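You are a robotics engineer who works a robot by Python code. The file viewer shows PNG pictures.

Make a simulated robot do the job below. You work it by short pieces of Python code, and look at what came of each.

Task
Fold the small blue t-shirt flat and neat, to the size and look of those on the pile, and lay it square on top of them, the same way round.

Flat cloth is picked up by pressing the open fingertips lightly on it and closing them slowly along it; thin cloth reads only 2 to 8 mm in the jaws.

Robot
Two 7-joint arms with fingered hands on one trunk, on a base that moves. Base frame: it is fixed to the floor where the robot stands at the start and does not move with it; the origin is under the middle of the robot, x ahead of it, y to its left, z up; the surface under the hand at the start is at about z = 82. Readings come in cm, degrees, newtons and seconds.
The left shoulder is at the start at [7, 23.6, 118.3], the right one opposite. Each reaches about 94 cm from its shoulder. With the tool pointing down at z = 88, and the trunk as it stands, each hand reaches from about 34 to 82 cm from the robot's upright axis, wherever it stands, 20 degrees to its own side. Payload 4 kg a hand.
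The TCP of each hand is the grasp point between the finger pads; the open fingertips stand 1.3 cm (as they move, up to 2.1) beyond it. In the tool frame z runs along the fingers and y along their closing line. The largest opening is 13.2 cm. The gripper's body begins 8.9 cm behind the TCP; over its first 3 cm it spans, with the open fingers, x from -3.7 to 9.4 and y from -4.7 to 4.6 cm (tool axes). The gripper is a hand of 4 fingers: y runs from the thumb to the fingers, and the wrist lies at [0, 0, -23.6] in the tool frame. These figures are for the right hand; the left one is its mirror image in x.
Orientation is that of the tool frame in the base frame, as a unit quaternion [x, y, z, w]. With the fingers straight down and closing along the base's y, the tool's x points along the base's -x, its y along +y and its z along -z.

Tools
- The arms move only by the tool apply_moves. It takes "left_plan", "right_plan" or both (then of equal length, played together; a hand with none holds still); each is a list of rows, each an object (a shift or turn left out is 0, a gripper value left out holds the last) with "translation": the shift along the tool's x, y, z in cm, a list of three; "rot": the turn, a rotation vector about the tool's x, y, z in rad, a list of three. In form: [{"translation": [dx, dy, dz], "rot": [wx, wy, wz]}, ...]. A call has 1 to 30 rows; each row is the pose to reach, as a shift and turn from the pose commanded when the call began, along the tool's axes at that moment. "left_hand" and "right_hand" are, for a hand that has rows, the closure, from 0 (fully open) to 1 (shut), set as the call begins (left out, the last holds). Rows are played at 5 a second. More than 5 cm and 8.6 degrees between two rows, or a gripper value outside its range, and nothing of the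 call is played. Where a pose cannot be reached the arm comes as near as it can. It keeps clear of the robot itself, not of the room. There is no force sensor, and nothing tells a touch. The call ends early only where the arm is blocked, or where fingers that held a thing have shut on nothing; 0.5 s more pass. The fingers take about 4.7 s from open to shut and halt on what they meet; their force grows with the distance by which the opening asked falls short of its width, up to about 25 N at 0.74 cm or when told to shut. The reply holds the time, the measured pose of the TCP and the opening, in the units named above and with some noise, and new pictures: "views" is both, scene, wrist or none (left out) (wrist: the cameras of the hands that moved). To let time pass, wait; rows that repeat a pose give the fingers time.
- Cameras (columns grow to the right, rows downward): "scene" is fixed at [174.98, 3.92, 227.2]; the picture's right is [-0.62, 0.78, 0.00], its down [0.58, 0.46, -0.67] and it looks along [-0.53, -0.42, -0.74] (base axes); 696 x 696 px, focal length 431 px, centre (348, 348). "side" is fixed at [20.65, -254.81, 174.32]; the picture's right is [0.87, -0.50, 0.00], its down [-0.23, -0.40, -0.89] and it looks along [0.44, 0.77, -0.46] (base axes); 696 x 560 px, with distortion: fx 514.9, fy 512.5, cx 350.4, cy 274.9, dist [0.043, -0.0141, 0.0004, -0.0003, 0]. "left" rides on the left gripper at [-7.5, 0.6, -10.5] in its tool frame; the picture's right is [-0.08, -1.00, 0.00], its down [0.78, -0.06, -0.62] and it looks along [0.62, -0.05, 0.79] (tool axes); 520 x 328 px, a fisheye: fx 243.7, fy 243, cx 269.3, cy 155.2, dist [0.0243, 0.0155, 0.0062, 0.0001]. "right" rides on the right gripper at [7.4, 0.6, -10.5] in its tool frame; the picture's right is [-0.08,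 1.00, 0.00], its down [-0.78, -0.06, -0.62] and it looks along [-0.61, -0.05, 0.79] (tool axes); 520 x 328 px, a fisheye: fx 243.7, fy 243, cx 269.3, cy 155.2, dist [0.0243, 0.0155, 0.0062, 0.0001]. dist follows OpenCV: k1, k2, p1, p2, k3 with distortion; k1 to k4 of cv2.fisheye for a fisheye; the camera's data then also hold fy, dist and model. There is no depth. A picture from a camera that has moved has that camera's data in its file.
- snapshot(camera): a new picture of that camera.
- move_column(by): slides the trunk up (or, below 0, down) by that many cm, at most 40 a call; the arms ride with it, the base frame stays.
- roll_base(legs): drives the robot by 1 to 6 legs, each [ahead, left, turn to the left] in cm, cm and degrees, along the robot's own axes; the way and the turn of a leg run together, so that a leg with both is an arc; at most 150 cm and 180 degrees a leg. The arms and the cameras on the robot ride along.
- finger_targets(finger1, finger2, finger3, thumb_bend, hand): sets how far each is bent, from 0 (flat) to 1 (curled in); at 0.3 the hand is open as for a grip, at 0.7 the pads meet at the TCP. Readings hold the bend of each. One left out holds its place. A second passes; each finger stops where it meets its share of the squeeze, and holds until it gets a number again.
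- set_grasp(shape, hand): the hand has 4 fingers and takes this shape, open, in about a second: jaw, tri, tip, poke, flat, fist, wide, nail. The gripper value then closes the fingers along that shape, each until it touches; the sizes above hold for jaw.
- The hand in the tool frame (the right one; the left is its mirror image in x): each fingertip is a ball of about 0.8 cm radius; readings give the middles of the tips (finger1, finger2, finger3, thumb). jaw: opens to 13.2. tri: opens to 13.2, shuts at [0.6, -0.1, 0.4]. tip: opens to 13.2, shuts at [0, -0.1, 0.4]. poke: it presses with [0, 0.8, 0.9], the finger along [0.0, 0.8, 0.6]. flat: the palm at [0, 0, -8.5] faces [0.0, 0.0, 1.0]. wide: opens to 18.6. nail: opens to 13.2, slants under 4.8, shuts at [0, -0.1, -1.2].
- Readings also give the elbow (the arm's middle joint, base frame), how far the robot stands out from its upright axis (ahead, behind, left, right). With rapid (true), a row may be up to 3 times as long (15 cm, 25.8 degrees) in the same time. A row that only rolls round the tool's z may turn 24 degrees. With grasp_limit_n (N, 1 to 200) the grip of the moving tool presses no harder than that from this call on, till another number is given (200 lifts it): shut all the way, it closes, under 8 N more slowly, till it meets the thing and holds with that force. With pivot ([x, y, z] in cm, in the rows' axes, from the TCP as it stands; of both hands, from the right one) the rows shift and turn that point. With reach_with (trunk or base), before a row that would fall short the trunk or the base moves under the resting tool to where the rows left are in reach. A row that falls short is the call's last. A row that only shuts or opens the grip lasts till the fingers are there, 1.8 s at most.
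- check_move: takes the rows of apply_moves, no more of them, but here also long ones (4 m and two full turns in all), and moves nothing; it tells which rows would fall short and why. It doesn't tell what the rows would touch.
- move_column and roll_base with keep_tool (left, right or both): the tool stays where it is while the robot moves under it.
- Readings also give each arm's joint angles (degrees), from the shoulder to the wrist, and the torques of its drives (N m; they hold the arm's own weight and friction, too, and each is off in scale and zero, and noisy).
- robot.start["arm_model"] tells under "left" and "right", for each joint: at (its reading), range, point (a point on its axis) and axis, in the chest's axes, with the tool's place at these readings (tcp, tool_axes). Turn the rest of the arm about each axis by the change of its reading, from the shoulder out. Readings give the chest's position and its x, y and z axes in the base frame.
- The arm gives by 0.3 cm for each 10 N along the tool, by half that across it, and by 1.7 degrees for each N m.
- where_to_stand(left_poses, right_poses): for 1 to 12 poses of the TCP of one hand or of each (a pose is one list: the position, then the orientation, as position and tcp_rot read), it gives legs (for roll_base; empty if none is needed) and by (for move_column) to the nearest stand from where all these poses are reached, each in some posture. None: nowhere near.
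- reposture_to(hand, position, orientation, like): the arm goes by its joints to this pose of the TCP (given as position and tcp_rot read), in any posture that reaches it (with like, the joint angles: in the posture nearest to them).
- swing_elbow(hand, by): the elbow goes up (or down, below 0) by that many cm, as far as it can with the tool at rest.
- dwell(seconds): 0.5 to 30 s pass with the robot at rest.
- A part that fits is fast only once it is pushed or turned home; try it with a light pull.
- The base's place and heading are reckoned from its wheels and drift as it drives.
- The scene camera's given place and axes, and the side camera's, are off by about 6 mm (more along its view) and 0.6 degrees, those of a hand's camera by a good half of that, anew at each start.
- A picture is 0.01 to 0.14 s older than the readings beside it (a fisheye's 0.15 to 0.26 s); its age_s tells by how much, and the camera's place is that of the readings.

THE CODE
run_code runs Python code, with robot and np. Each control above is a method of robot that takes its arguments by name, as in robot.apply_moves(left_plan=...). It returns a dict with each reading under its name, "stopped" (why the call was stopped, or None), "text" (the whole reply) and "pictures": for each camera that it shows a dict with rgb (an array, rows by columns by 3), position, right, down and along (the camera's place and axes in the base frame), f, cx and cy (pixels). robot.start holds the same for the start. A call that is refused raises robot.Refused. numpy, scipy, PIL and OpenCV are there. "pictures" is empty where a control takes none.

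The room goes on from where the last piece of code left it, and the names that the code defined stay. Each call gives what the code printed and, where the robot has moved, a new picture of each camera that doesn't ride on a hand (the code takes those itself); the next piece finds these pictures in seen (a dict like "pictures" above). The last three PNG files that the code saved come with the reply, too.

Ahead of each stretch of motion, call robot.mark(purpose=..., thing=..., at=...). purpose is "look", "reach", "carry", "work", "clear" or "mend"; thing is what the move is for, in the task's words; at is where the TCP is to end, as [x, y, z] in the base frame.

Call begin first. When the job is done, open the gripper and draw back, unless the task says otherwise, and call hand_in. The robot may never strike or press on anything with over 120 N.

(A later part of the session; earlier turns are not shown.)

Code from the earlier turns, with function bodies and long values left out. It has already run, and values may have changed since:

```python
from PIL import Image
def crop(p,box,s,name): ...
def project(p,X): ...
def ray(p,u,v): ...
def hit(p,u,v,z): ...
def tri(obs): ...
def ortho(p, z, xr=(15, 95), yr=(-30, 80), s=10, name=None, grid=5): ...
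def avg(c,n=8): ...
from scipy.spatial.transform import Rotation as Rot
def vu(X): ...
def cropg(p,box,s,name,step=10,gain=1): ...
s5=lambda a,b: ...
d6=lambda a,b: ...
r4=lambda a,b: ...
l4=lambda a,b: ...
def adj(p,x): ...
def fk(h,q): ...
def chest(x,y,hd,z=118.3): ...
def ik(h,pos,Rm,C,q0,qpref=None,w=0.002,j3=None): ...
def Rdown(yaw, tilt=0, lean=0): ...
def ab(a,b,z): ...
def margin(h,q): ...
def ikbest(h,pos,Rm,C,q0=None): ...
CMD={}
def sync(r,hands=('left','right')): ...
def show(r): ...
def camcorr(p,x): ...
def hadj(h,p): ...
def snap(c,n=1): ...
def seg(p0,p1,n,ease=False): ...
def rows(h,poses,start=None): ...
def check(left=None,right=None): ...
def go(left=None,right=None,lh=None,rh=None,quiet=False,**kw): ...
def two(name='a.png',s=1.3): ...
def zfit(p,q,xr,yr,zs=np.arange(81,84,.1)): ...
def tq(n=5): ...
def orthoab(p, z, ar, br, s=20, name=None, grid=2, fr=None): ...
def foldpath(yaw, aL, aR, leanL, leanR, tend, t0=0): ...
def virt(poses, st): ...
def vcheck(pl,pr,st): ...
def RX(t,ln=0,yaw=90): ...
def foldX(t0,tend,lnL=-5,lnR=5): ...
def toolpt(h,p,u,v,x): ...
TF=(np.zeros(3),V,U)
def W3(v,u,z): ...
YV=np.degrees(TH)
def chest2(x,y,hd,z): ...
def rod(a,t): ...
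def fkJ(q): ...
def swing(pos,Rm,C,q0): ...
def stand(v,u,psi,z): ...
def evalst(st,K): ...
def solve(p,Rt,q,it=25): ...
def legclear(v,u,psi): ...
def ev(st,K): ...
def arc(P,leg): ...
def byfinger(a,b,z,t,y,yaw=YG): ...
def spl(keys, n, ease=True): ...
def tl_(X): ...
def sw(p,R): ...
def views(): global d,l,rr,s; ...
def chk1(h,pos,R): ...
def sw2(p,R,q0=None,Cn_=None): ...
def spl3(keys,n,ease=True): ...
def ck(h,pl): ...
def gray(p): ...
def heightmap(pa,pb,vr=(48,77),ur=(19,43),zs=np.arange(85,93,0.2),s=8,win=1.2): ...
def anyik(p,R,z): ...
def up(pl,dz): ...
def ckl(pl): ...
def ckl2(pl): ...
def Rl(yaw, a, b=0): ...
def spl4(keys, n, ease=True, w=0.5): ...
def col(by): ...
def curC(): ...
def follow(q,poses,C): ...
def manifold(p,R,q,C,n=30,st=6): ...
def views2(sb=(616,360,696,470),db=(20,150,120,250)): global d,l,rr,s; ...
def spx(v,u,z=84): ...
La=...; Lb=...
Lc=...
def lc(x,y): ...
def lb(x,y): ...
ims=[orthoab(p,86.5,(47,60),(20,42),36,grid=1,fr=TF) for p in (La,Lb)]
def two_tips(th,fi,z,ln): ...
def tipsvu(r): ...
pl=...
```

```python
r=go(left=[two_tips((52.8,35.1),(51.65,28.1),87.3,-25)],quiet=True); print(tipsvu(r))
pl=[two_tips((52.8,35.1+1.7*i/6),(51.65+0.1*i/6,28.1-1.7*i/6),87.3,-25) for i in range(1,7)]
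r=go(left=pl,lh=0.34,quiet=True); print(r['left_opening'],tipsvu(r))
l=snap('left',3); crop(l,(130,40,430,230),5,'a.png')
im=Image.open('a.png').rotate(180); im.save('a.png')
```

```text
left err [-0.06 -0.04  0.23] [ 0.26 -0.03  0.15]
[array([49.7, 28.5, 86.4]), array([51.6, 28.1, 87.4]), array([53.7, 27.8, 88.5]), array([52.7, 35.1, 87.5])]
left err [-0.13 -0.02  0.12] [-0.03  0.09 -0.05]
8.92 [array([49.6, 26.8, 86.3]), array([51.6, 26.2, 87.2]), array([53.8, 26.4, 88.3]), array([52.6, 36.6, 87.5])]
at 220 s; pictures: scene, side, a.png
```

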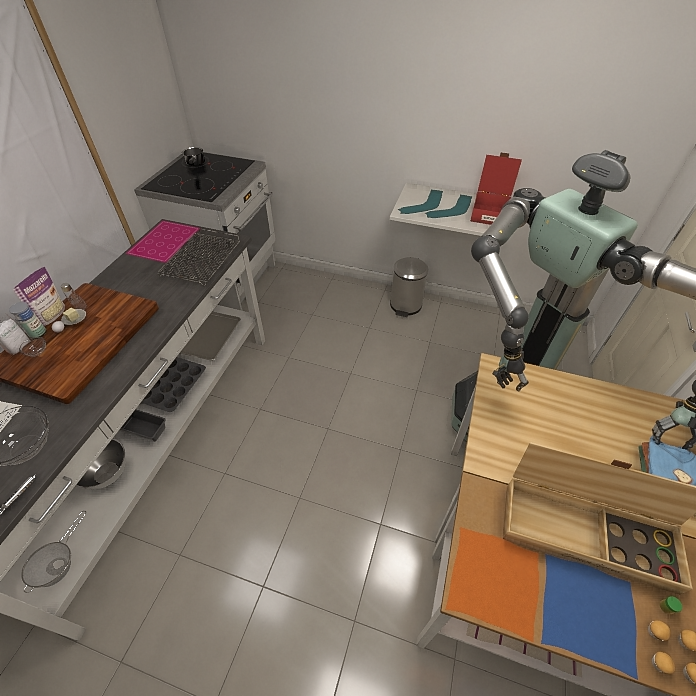

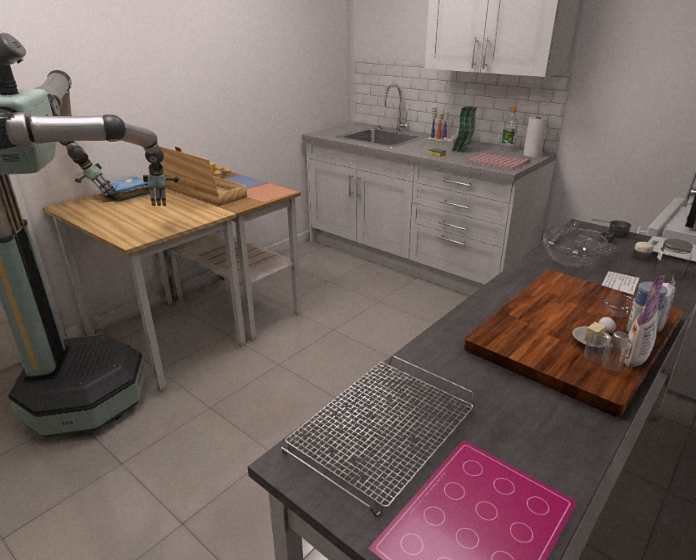

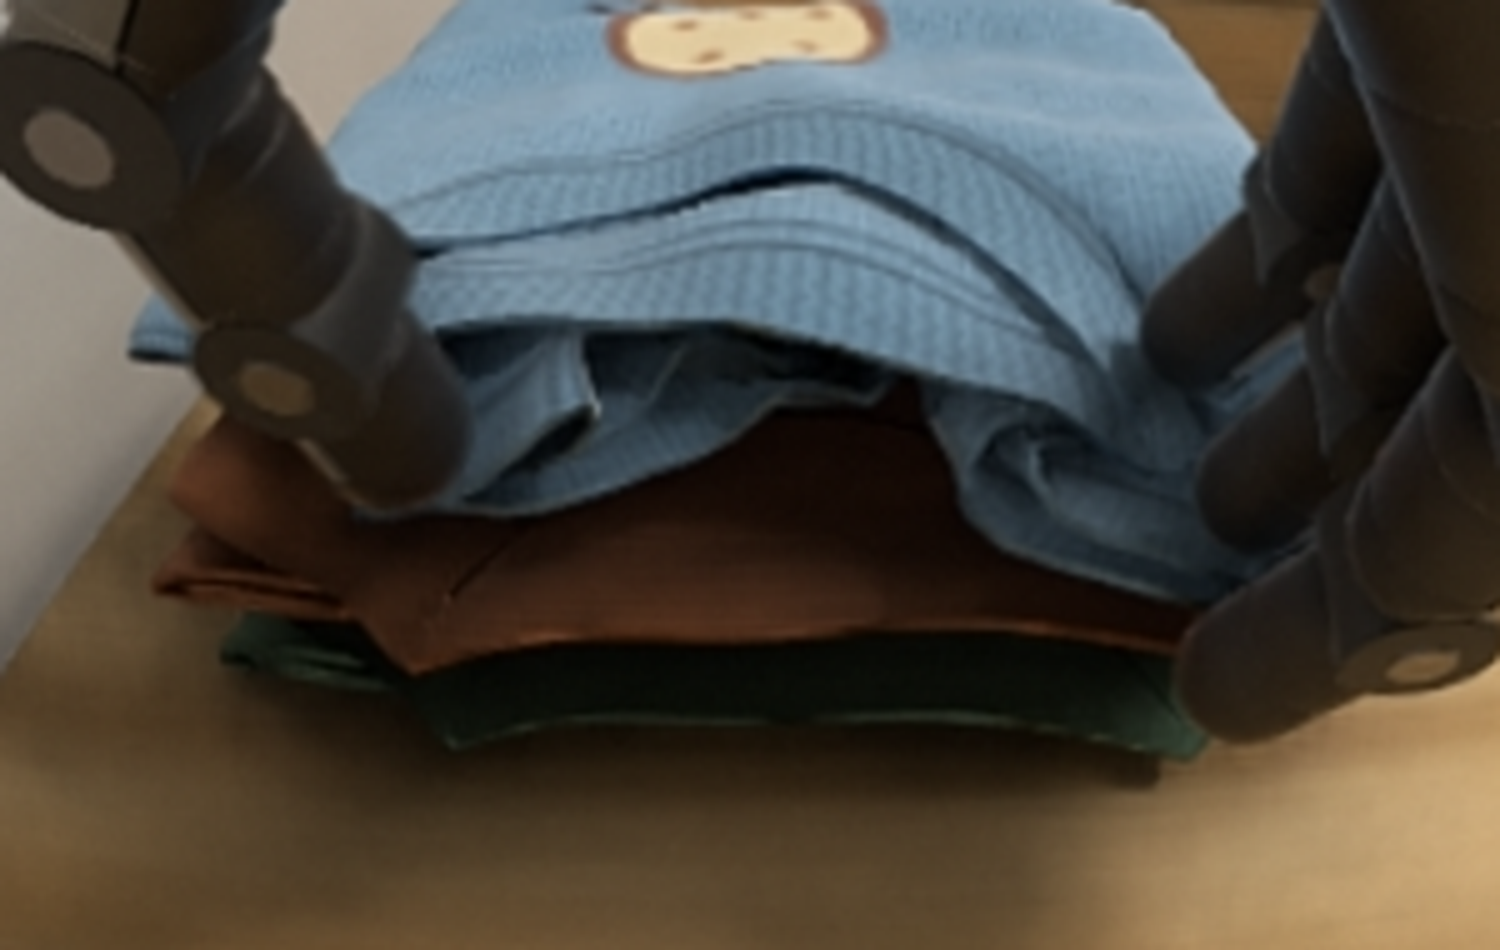

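```python
l=snap('left',6); p=dict(l); p['rgb']=np.clip(255*(l['rgb']/255.)**0.7,0,255).astype(np.uint8)
s=snap('scene',8)
ims=[orthoab(p,86.4,(47,60),(20,42),40,grid=1,fr=TF),orthoab(s,87,(47,60),(20,42),40,grid=1,fr=TF)]
Image.fromarray(np.vstack(ims)).save('a.png'); rr=snap('right',4); crop(rr,(20,90,140,210),7,'c.png')
```

```text
at 220 s; pictures: a.png, c.png
```

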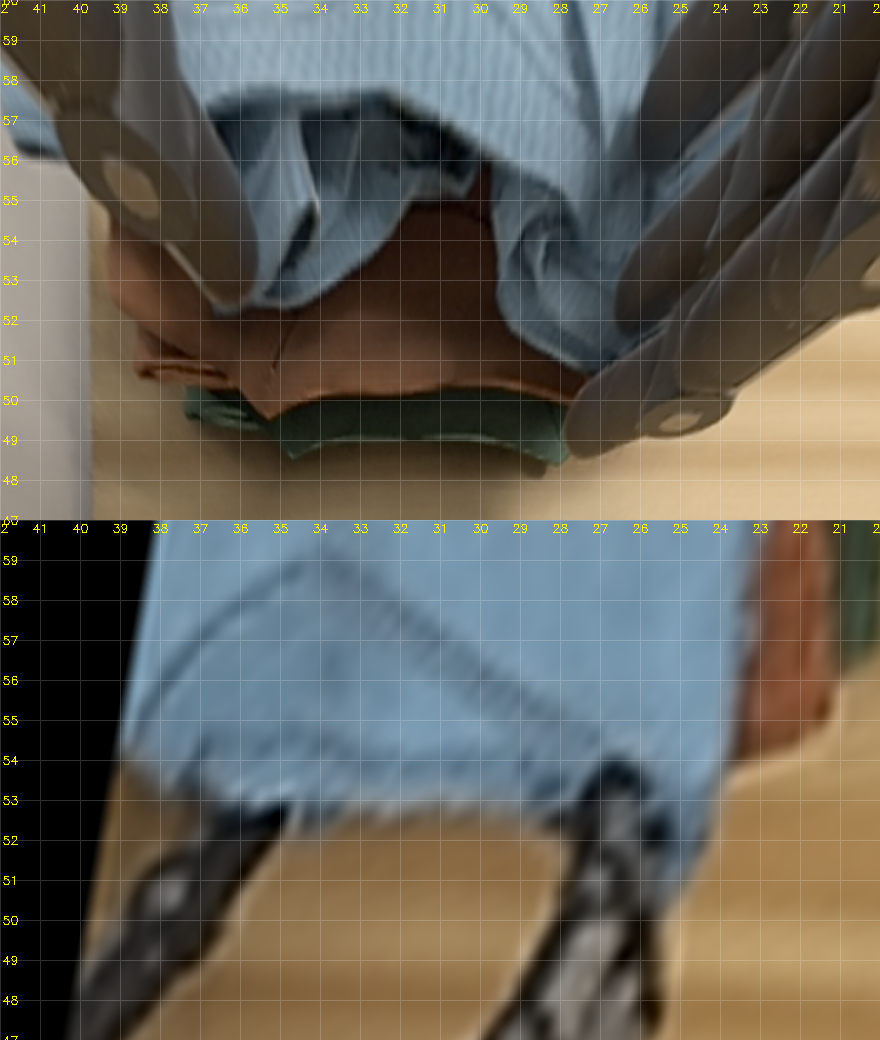

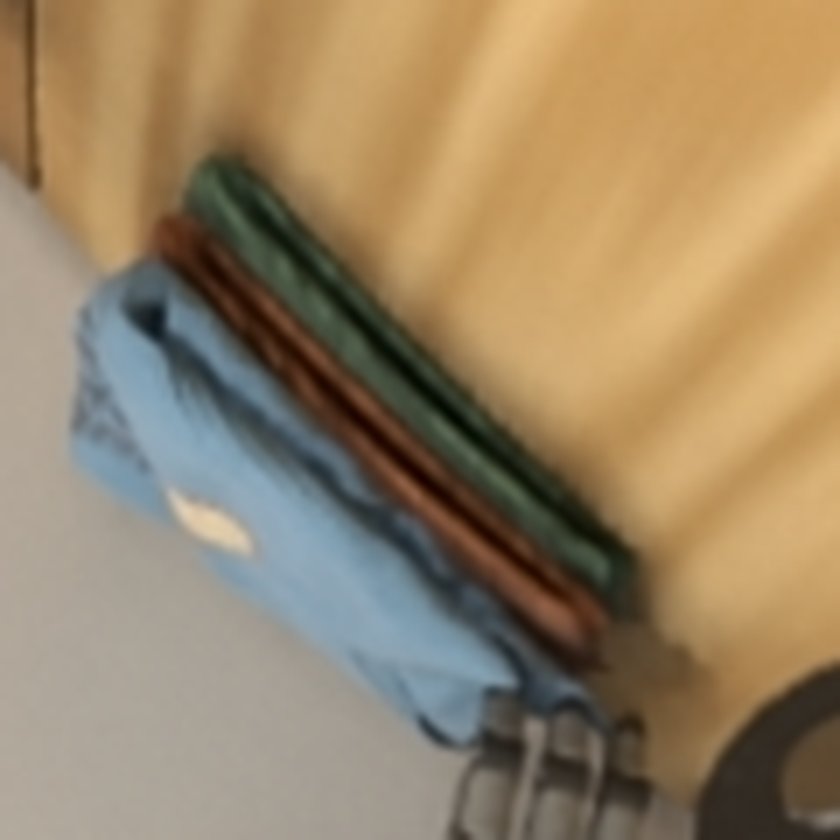

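```python
pl=[two_tips((52.7,36.8),(51.7,26.4),88.3,-25),two_tips((52.6,36.8),(51.6,26.4),89.3,-25)]
r=go(left=pl,quiet=True)
pl=[two_tips((52.6,35.6),(51.6,27.6),89.5,-25)]*3+[two_tips((52.9,35.3),(52.0,27.9),89.2,-27)]*2
r=go(left=pl,lh=0.57,quiet=True); print(r['left_opening'],tipsvu(r))
l=snap('left',3); crop(l,(130,40,430,230),5,'a.png')
im=Image.open('a.png').rotate(180); im.save('a.png')
p=dict(l); p['rgb']=np.clip(255*(l['rgb']/255.)**0.7,0,255).astype(np.uint8); orthoab(p,86.4,(47,60),(20,42),40,'b.png',grid=1,fr=TF)
```

```text
left err [-0.11 -0.02  0.2 ] [ 0.24 -0.13  0.2 ]
left err [-0.12 -0.08  0.2 ] [ 0.13 -0.11  0.02]
5.7 [array([49.9, 28.2, 88.3]), array([51.9, 27.8, 89.3]), array([53.9, 27.7, 90.4]), array([52.7, 35.2, 89.5])]
at 222 s; pictures: scene, side, a.png, b.png
```

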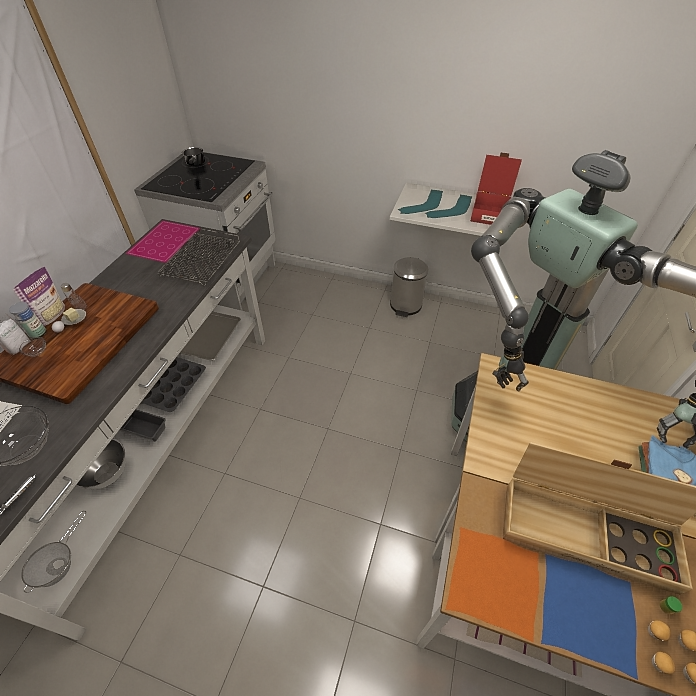

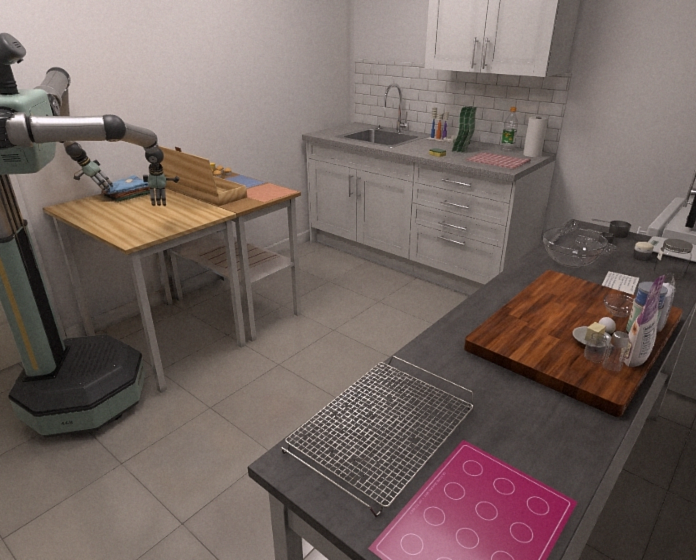

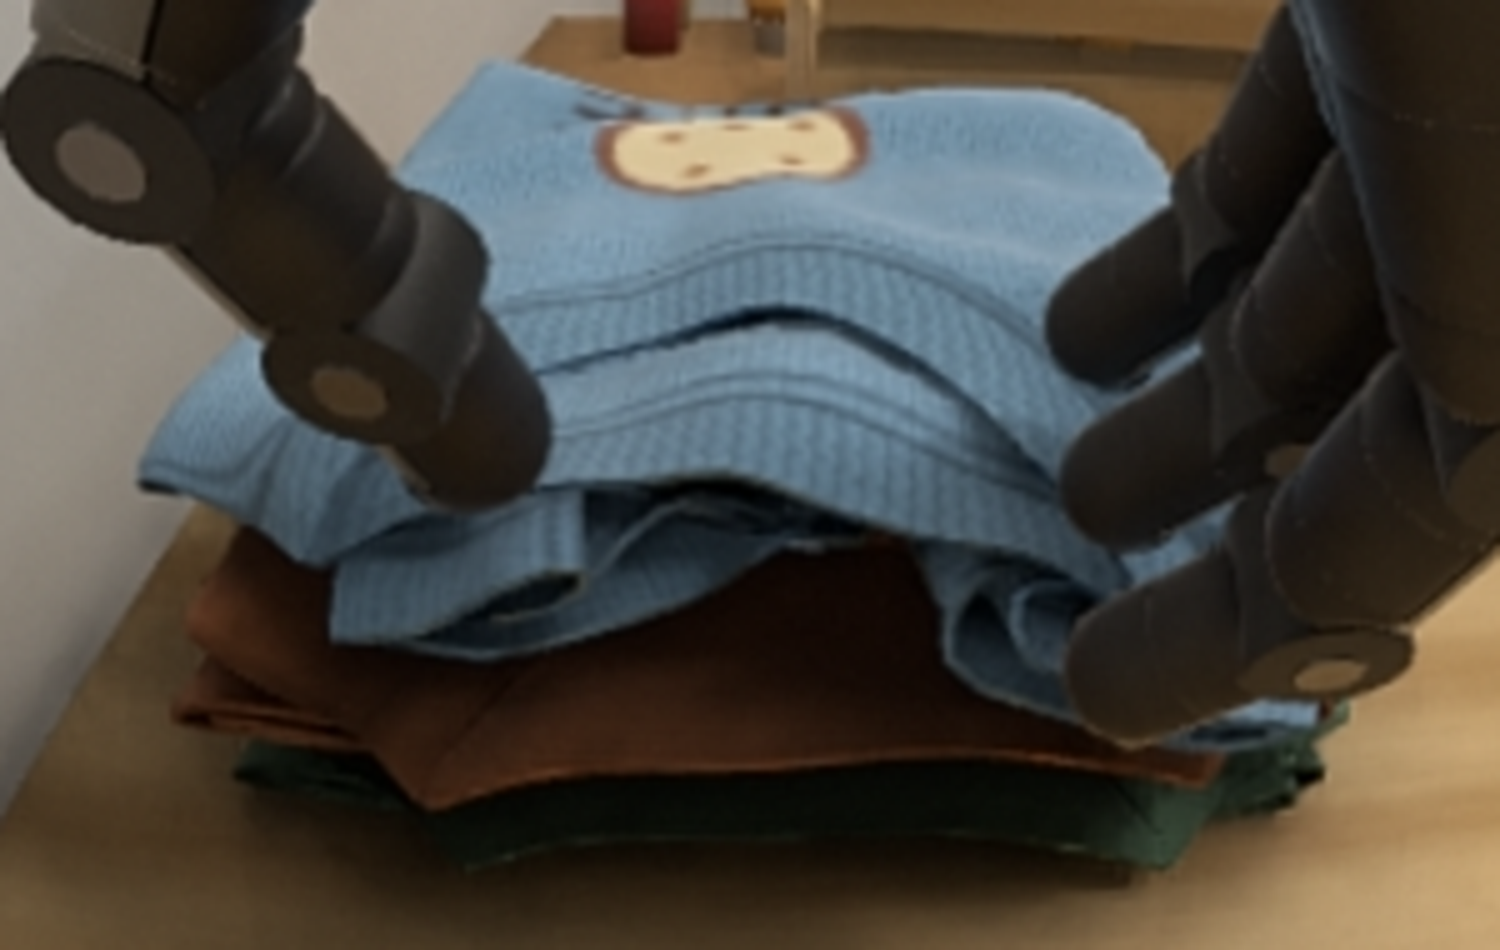

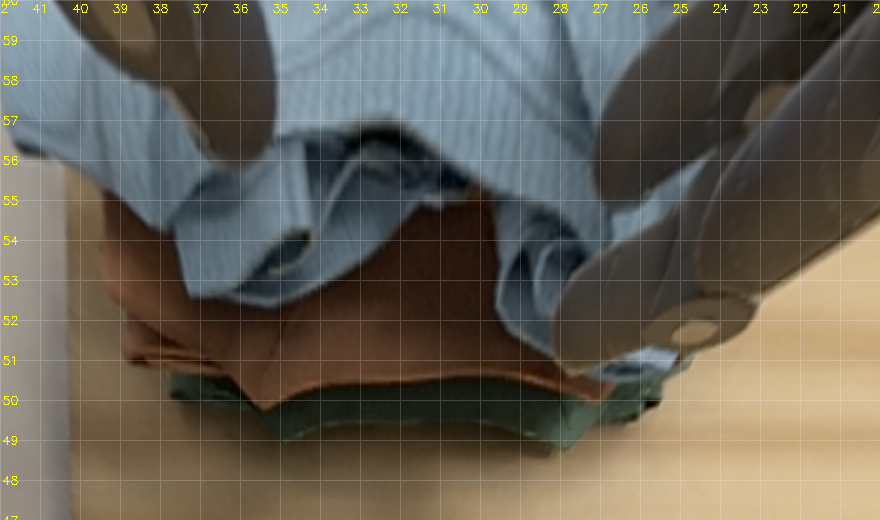

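```python
TH0,FI0=(53.1,35.4),(52.1,27.9)
r=go(left=[two_tips(TH0,FI0,88.2,-27),two_tips(TH0,FI0,87.4,-27),two_tips(TH0,FI0,86.85,-27)],quiet=True); print(r['left_opening'],tipsvu(r),r['left_fingertips'])
l=snap('left',3); crop(l,(130,40,430,230),5,'a.png')
im=Image.open('a.png').rotate(180); im.save('a.png')
```

```text
left err [-0.08 -0.08  0.54] [ 0.28 -0.2   0.12]
5.68 [array([50. , 28.2, 86.3]), array([52. , 28. , 87.3]), array([54.1, 27.7, 88.3]), array([52.9, 35.3, 87.5])] [[-2.3, 3.61, 0.52], [-0.02, 3.62, 0.49], [2.28, 3.66, 0.61], [-0.01, -3.74, 0.38]]
at 224 s; pictures: scene, side, a.png
```

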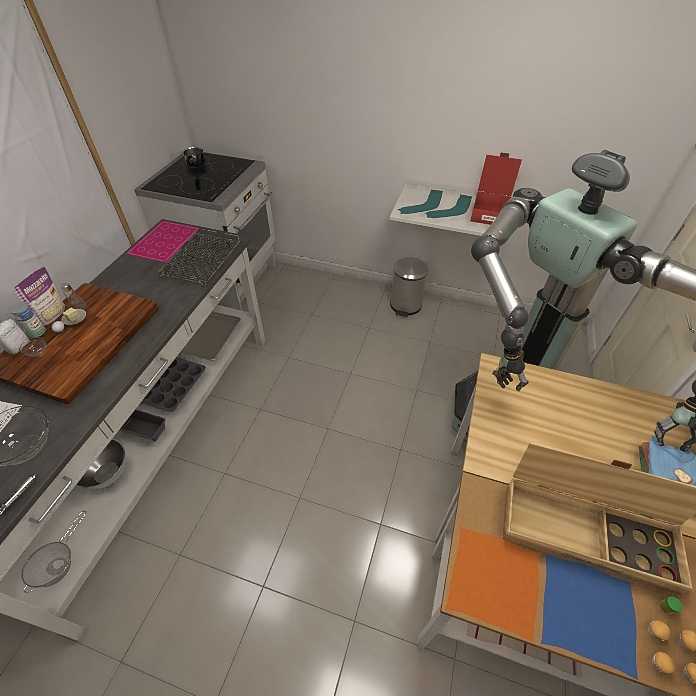

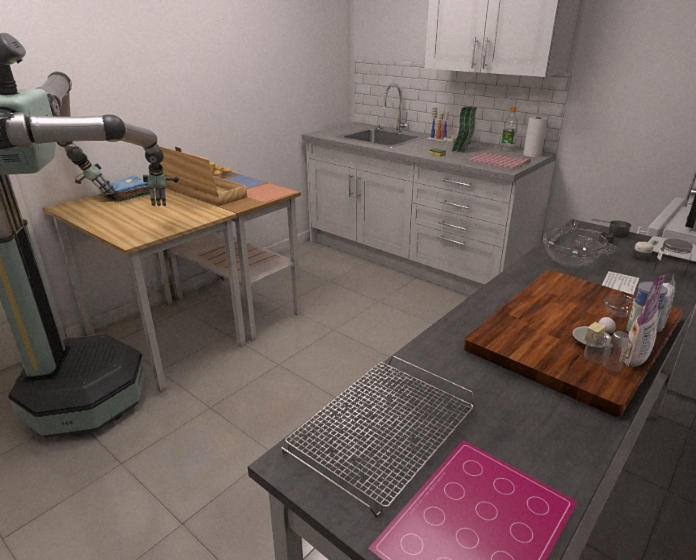

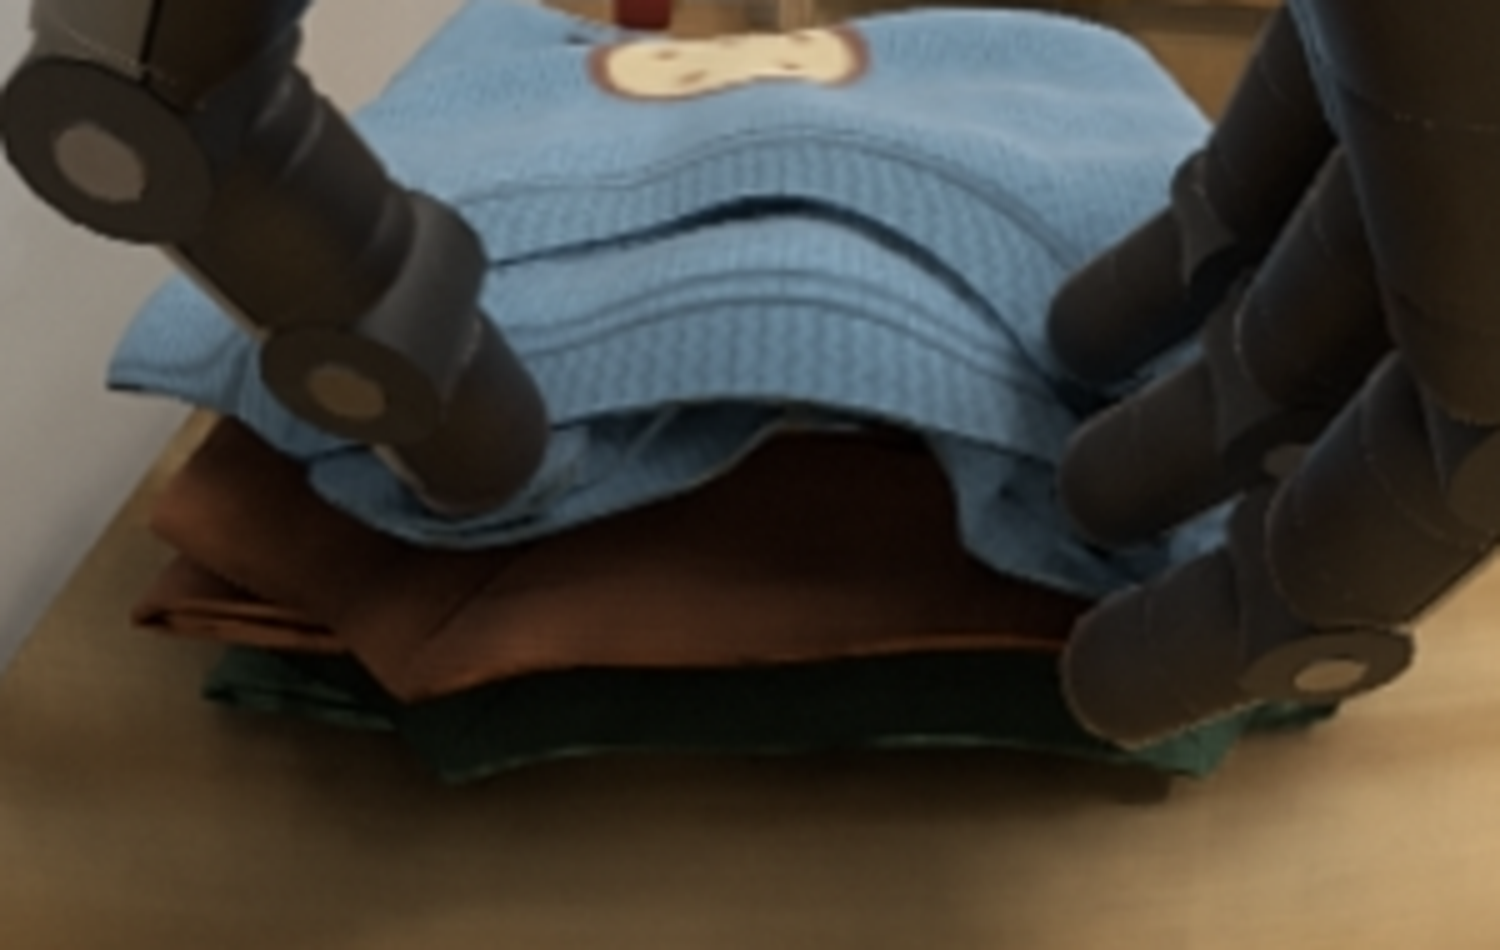

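```python
pl=[two_tips((53.1,35.4+1.7*i/6),(52.1+0.1*i/6,27.9-1.7*i/6),86.85,-27) for i in range(1,7)]
r=go(left=pl,lh=0.30,quiet=True); print(r['left_opening'],tipsvu(r))
l=snap('left',3); crop(l,(130,40,430,230),5,'a.png')
im=Image.open('a.png').rotate(180); im.save('a.png')
p=dict(l); p['rgb']=np.clip(255*(l['rgb']/255.)**0.7,0,255).astype(np.uint8); orthoab(p,86.4,(47,60),(20,42),40,'b.png',grid=1,fr=TF)
```

```text
left err [-0.07 -0.    0.43] [ 0.35 -0.13 -0.13]
9.78 [array([50.2, 26.6, 86. ]), array([52.1, 25.4, 87.3]), array([54.2, 26.3, 88.1]), array([53. , 37.3, 87.4])]
at 226 s; pictures: scene, side, a.png, b.png
```

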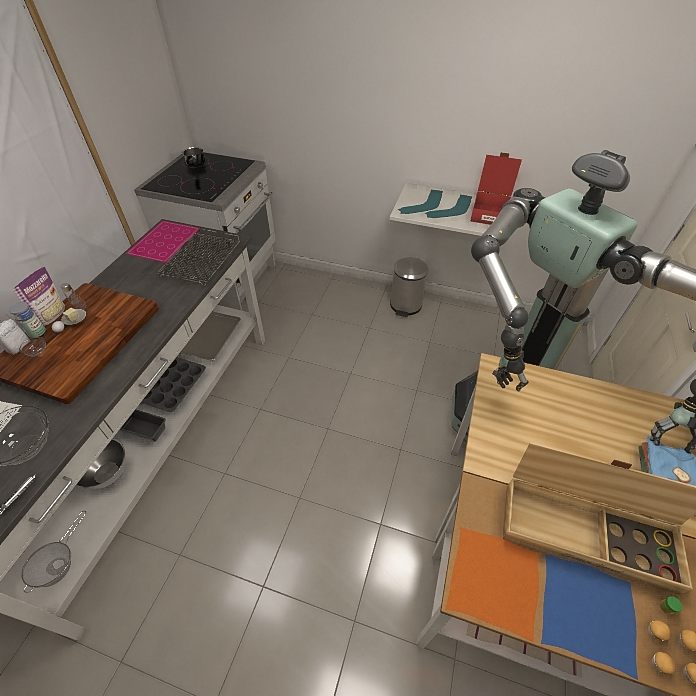

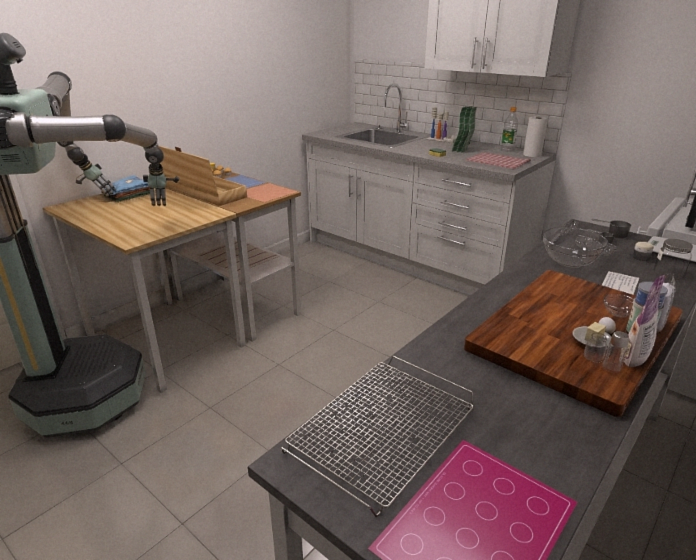

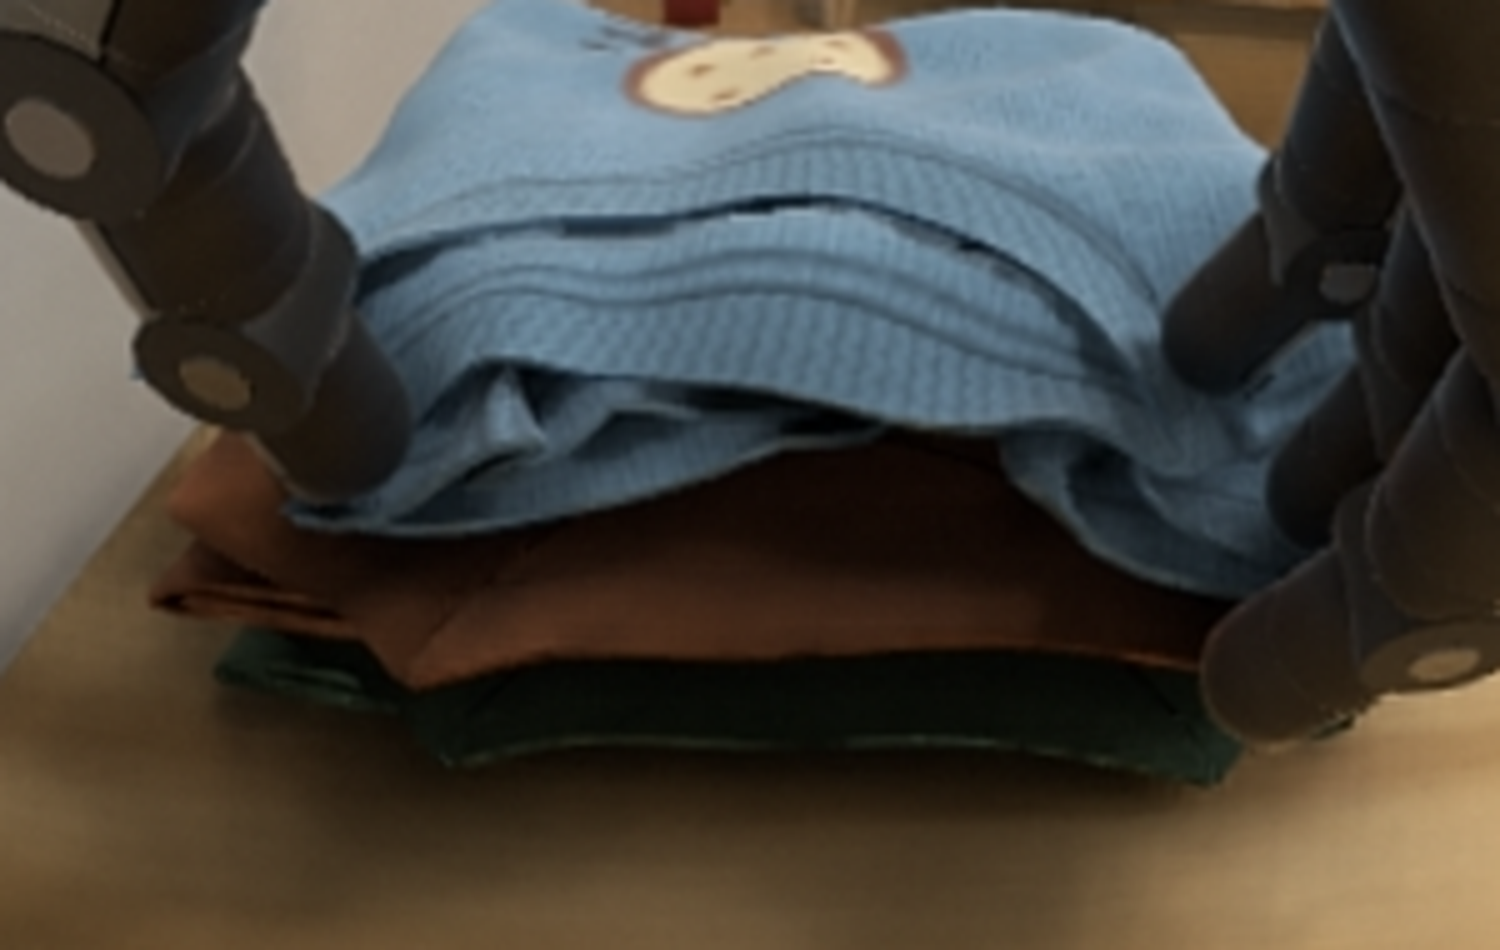

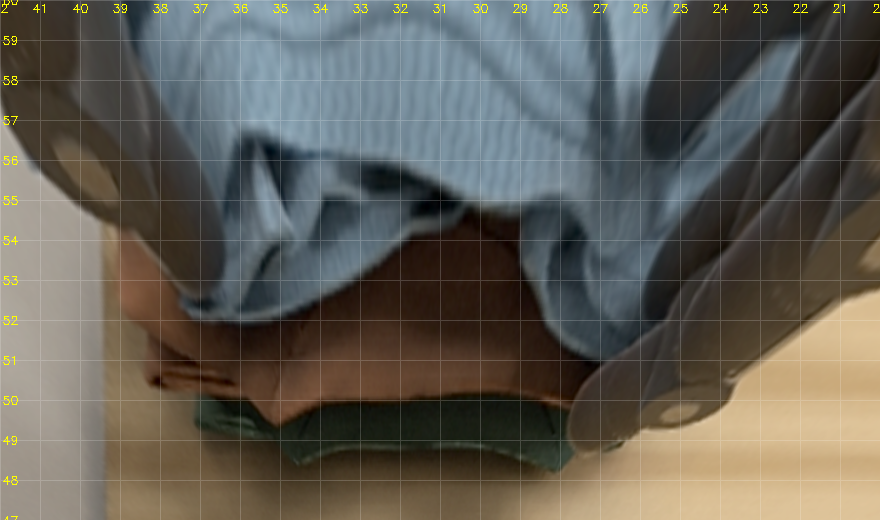

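```python
p0=vu(CMD['left'][0]); print(p0)
robot.mark(purpose='mend',thing='small blue t-shirt',at=list(W3(54,31,94)))
pl=[(W3(p0[0]-0.2,p0[1],88.6),CMD['left'][1]),(W3(p0[0]-0.5,p0[1],90.5),Rdown(YV+87,0,-26))]
pl+=spl4([(p0[0]-0.5,p0[1],90.5,87,26,0),(51.5,31,94,98,22,0),(52,31,96,125,20,0)],7)
pl2=spl4([(52,31,96,125,20,0),(52.5,31,95.5,155,20,0),(53.5,31,93,180,20,0)],8)
print(ckl(pl+pl2+[(W3(54.5,31,88.6),Rl(YV+180,20)),(W3(52,31,91),Rl(YV+180,20))]))
if ck('left',pl)=='OK':
    r=go(left=pl,quiet=True); La=snap('left',4)
    r=go(left=pl2,lh=0.76,quiet=True); Lb=snap('left',4); print(r['left_opening'],r['left_joint angles'],vu(np.array(r['left_elbow'])))
    s=snap('scene',8); d=snap('side',10); rr=snap('right',3)
    ims=[orthoab(p,88,(46,78),(17,45),19,fr=TF) for p in (s,La,Lb)]
    Image.fromarray(np.hstack(ims)).save('a.png')
    crop(La,(100,0,460,260),3.5,'b.png'); crop(Lb,(0,0,520,300),2.6,'c.png')
```

```text
[52.44 31.62 87.25]
OK
left err [-0.03 -0.05  0.16] [-0.18  0.05  0.17]
left err [-0.13 -0.09  0.12] [-0.15 -0.03 -0.05]
3.36 [17.3, 118.0, -101.0, 108.8, 9.6, -2.5, 121.8] [ 35.54  27.21 150.1 ]
at 230 s; pictures: scene, side, a.png, b.png, c.png
```

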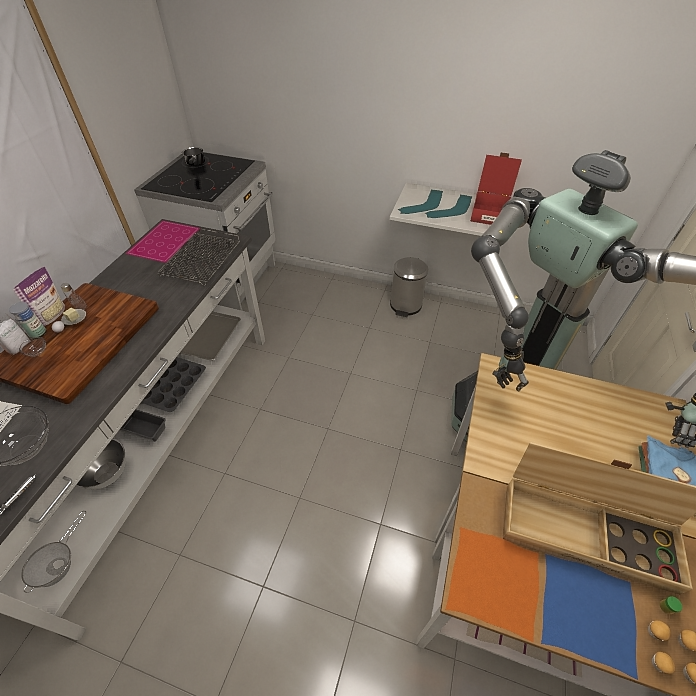

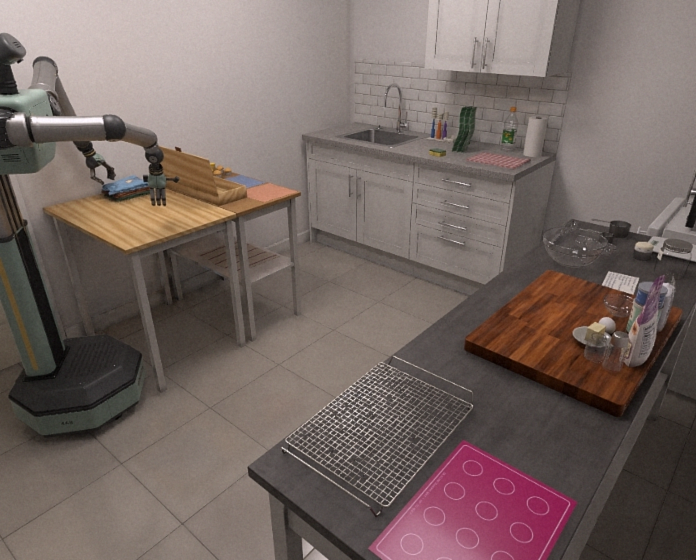

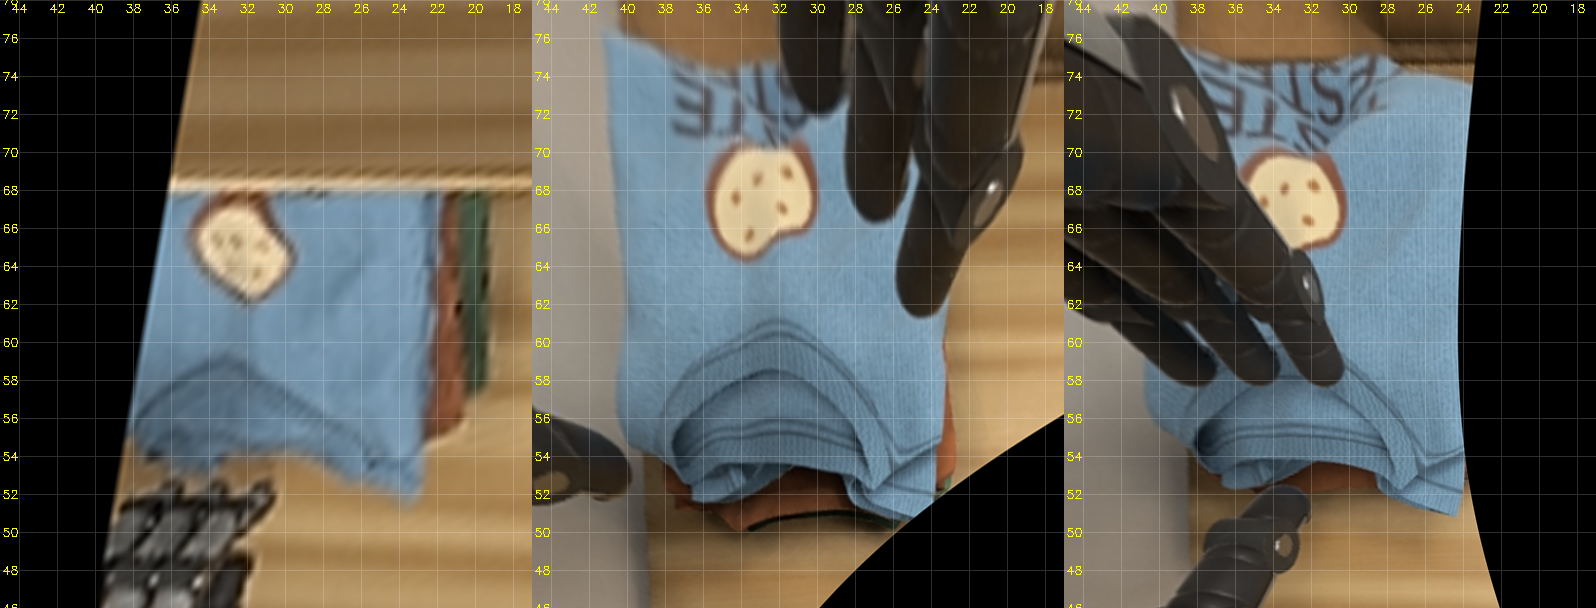

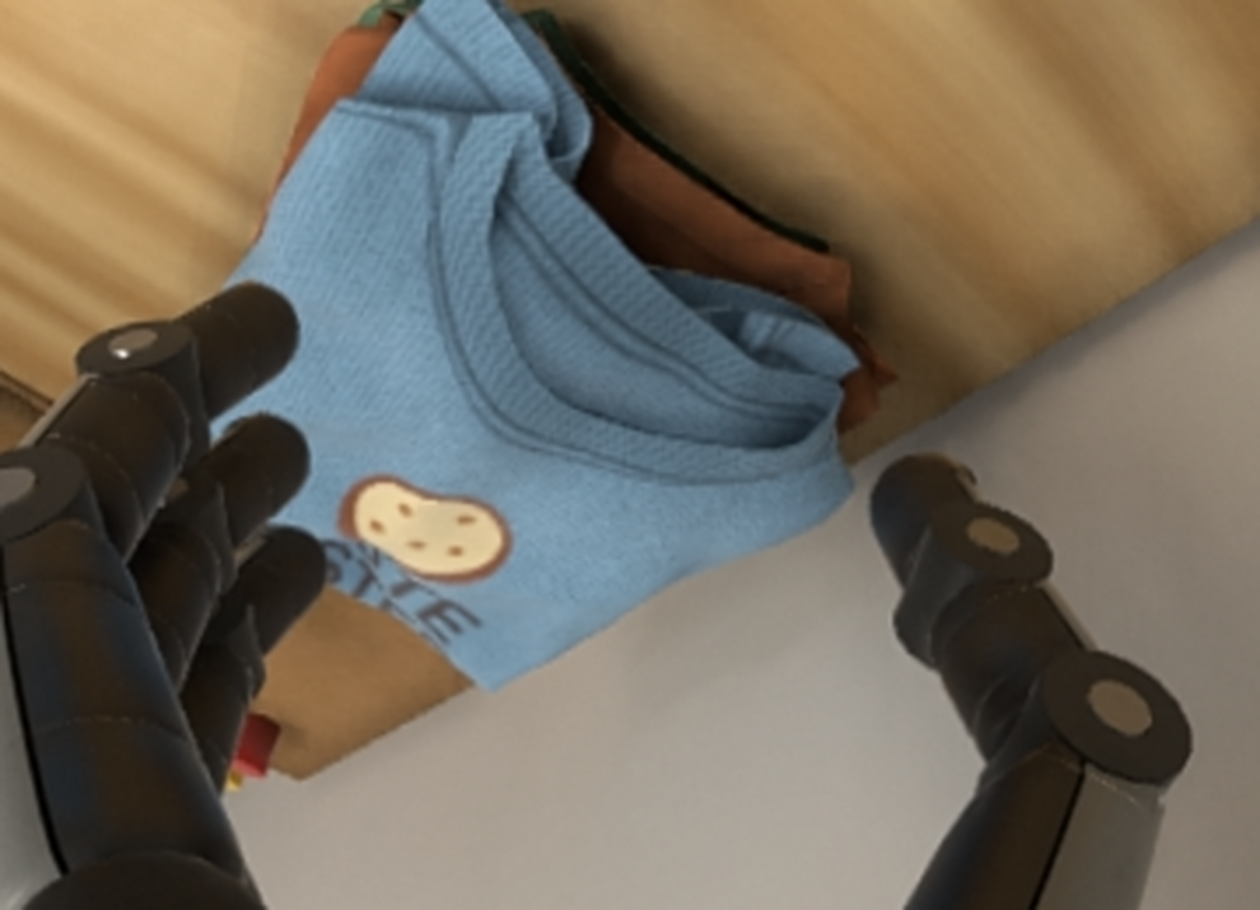

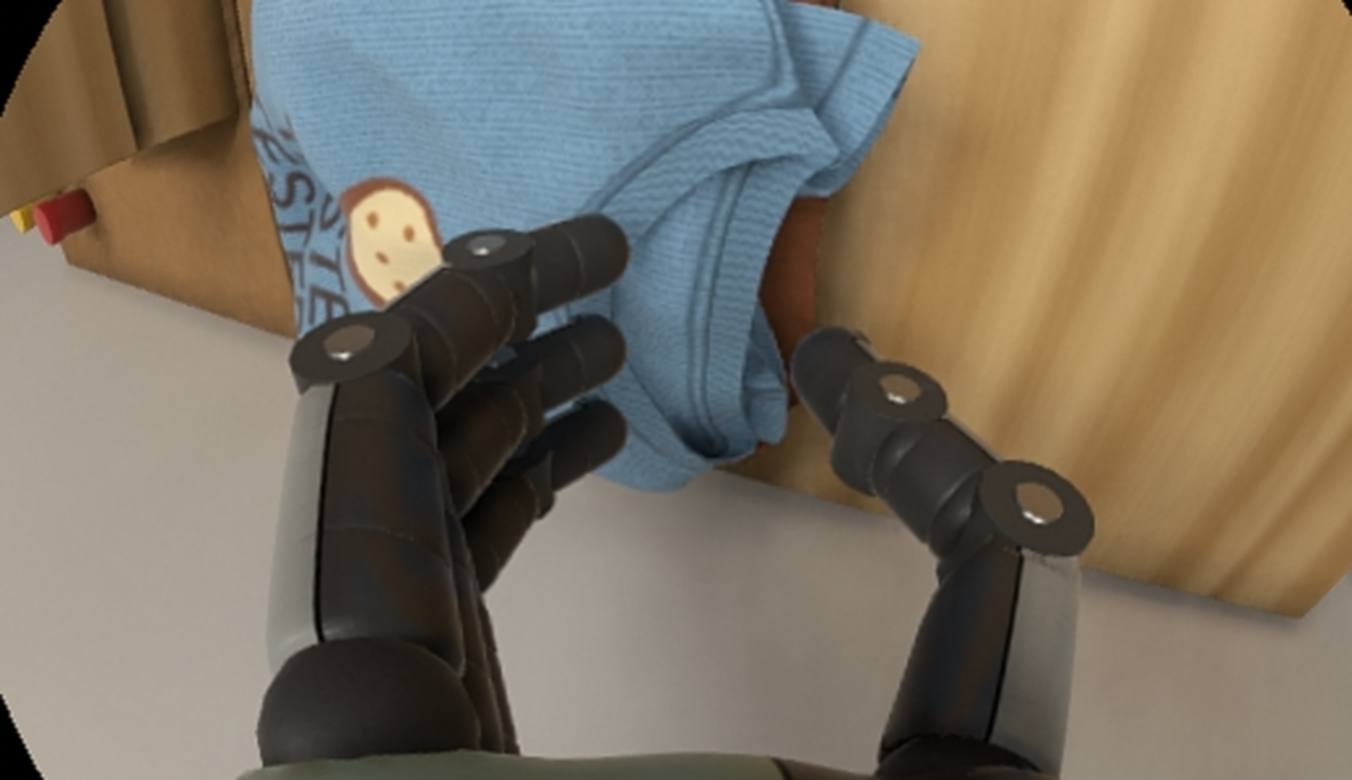

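```python
def la(x,y): return (100+x/3.5,y/3.5)
def lb(x,y): return (x/2.6,y/2.6)
for nm,o in dict(hem_meets_collar=[(La,*la(650,268)),(Lb,*lb(760,303))],neckR=[(La,*la(535,115)),(Lb,*lb(838,152))],curl_meets=[(La,*la(576,180)),(Lb,*lb(795,197))],hemR=[(La,*la(437,-8)),(Lb,*lb(920,45))],neckL=[(La,*la(840,382)),(Lb,*lb(755,452))]).items():
    X,e=tri(o); print(nm,vu(X),e)
H,Q=heightmap(La,Lb,win=0.6)
print('   u',*[f'{u:5d}' for u in range(38,23,-1)])
for v in list(range(72,60,-2))+list(range(60,51,-1)): print(f'{v:4d}',*[ (f'{H[int((77-v)*8),int((43-u)*8)]:5.1f}' if Q[int((77-v)*8),int((43-u)*8)]>0.55 else '    .') for u in range(38,23,-1)])
cropg(d,(92,165,155,205),17,'b.png',step=5,gain=1.4)
```

```text
hem_meets_collar [53.41 31.49 88.34] [array([0.7, 2.9]), array([ 2.1, -2.7])]
neckR [52.18 27.22 88.11] [array([0.5, 1. ]), array([ 0.7, -1. ])]
curl_meets [53.17 28.84 87.5 ] [array([0.1, 0.2]), array([ 0.2, -0.2])]
hemR [50.73 24.26 89.09] [array([0.8, 1.2]), array([ 1. , -1.4])]
neckL [52.98 37.43 87.43] [array([0.4, 3.2]), array([ 2.2, -2.6])]
   u    38    37    36    35    34    33    32    31    30    29    28    27    26    25    24
  72     .  87.8  88.0  88.2  88.0  87.8  87.8  88.2     .     .     .     .  86.0     .  87.8
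  70  92.8  85.0  85.0  88.2  88.6  88.6     .     .  88.8  88.8     .  86.2  87.2     .     .
  68     .  85.4  85.4  88.4  88.8  89.0  89.2  89.4  89.4  89.6     .  87.6  92.8     .     .
  66     .     .     .     .  91.2  89.8  89.4  89.4  89.2  89.4     .  89.0     .     .     .
  64     .     .     .     .     .     .  89.4  89.4  89.4  89.4     .     .     .     .     .
  62     .     .     .     .     .     .     .     .  88.4     .     .     .     .     .     .
  60     .  89.2     .     .     .     .     .     .  85.0  89.4  89.2     .     .     .     .
  59     .     .  85.6     .     .     .     .  85.0  85.2  89.8  89.6     .     .     .     .
  58     .  85.2  85.8  86.4     .     .  87.8     .  85.4  90.0  89.6  89.6     .     .     .
  57  86.4  87.0  86.4  87.0  87.4  87.8  88.2  88.4     .  89.2  89.4  89.4     .  90.6     .
  56     .  87.4  87.4  87.6  88.0  88.4  88.6  88.8  88.8  89.0  89.2  89.2     .  91.2  91.4
  55     .     .  87.2  87.6  87.8  88.0  87.6  87.4  87.4  88.8  89.0  89.0  89.0  91.6  91.6
  54     .  86.6  87.2  87.6  87.6  87.8  87.6  87.6  87.6  87.8  88.8  89.0  88.6  91.2  90.8
  53  88.0  86.2  86.2  85.2  85.6  86.0  87.4  87.6  87.6  87.8  88.2  88.4  87.4  87.8  88.0
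  52     .  86.2  86.0  91.4  91.8     .     .  88.2  88.2  85.2  85.8  86.6  87.2  87.8     .
at 230 s; pictures: b.png
```

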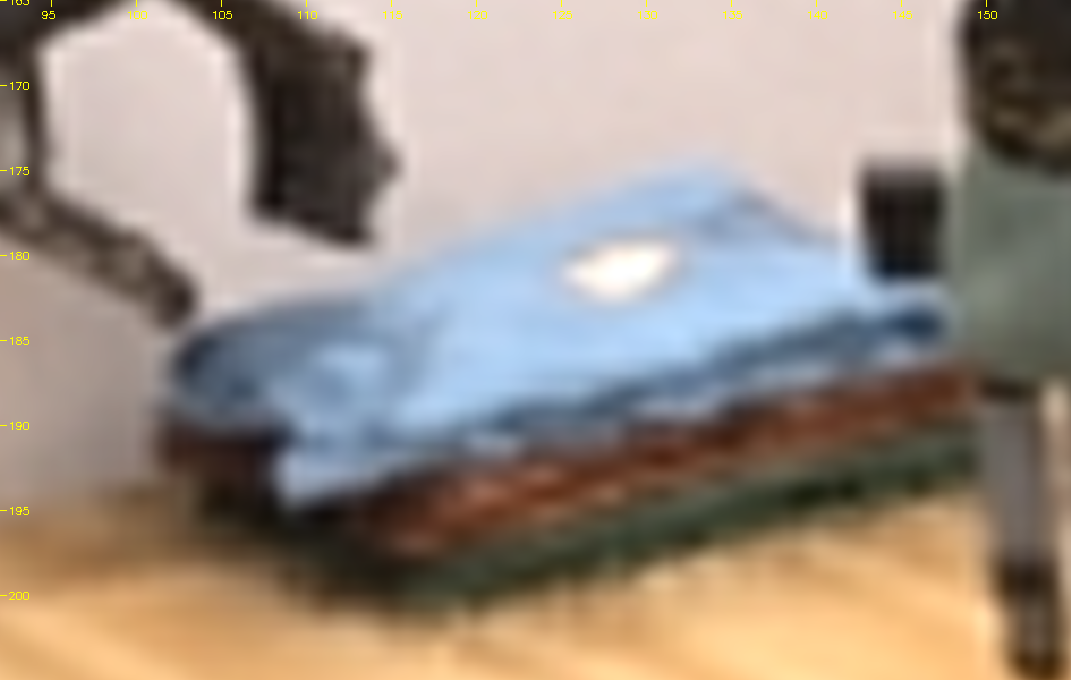

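```python
def bythumb(v,u,z,a,y,yaw=180):
    R=Rl(YV+yaw,a); return (W3(v,u,z)-R@np.array([0,-y,0.4]),R)
robot.mark(purpose='mend',thing='small blue t-shirt',at=list(bythumb(53.8,31.3,87.2,40,1.0)[0]))
pl=[bythumb(51.7,31.1,90,21,2.55),bythumb(52.1,31.3,88.3,22,2.55),bythumb(52.4,31.3,87.0,22,2.55)]
print(ck('left',pl))
r=go(left=pl,quiet=True); print(r['left_opening'],tipsvu(r))
l0=snap('left',2)
pl=[bythumb(52.4+0.8*i/4,31.3,87.0,22+8*i/4,2.55-0.85*i/4) for i in range(1,5)]
r=go(left=pl,lh=0.875,quiet=True); print(r['left_opening'],tipsvu(r))
l=snap('left',2)
im=Image.new('RGB',(1600,880)); im.paste(Image.fromarray(l0['rgb']).crop((170,20,370,240)).resize((800,880),Image.LANCZOS),(0,0)); im.paste(Image.fromarray(l['rgb']).crop((170,20,370,240)).resize((800,880),Image.LANCZOS),(800,0)); im.save('a.png')
```

```text
OK
left err [-0.1  -0.05  0.23] [-0.2   0.12  0.01]
3.22 [array([56.9, 29. , 89. ]), array([57. , 31.3, 89. ]), array([57. , 33.5, 89. ]), array([52.3, 31.3, 87.4])]
left err [-0.05 -0.01  0.12] [0.   0.13 0.04]
1.59 [array([56. , 29. , 88.8]), array([55.8, 31.2, 88.6]), array([55.7, 33.6, 88.6]), array([53.4, 31.3, 87.6])]
at 233 s; pictures: scene, side, a.png
```

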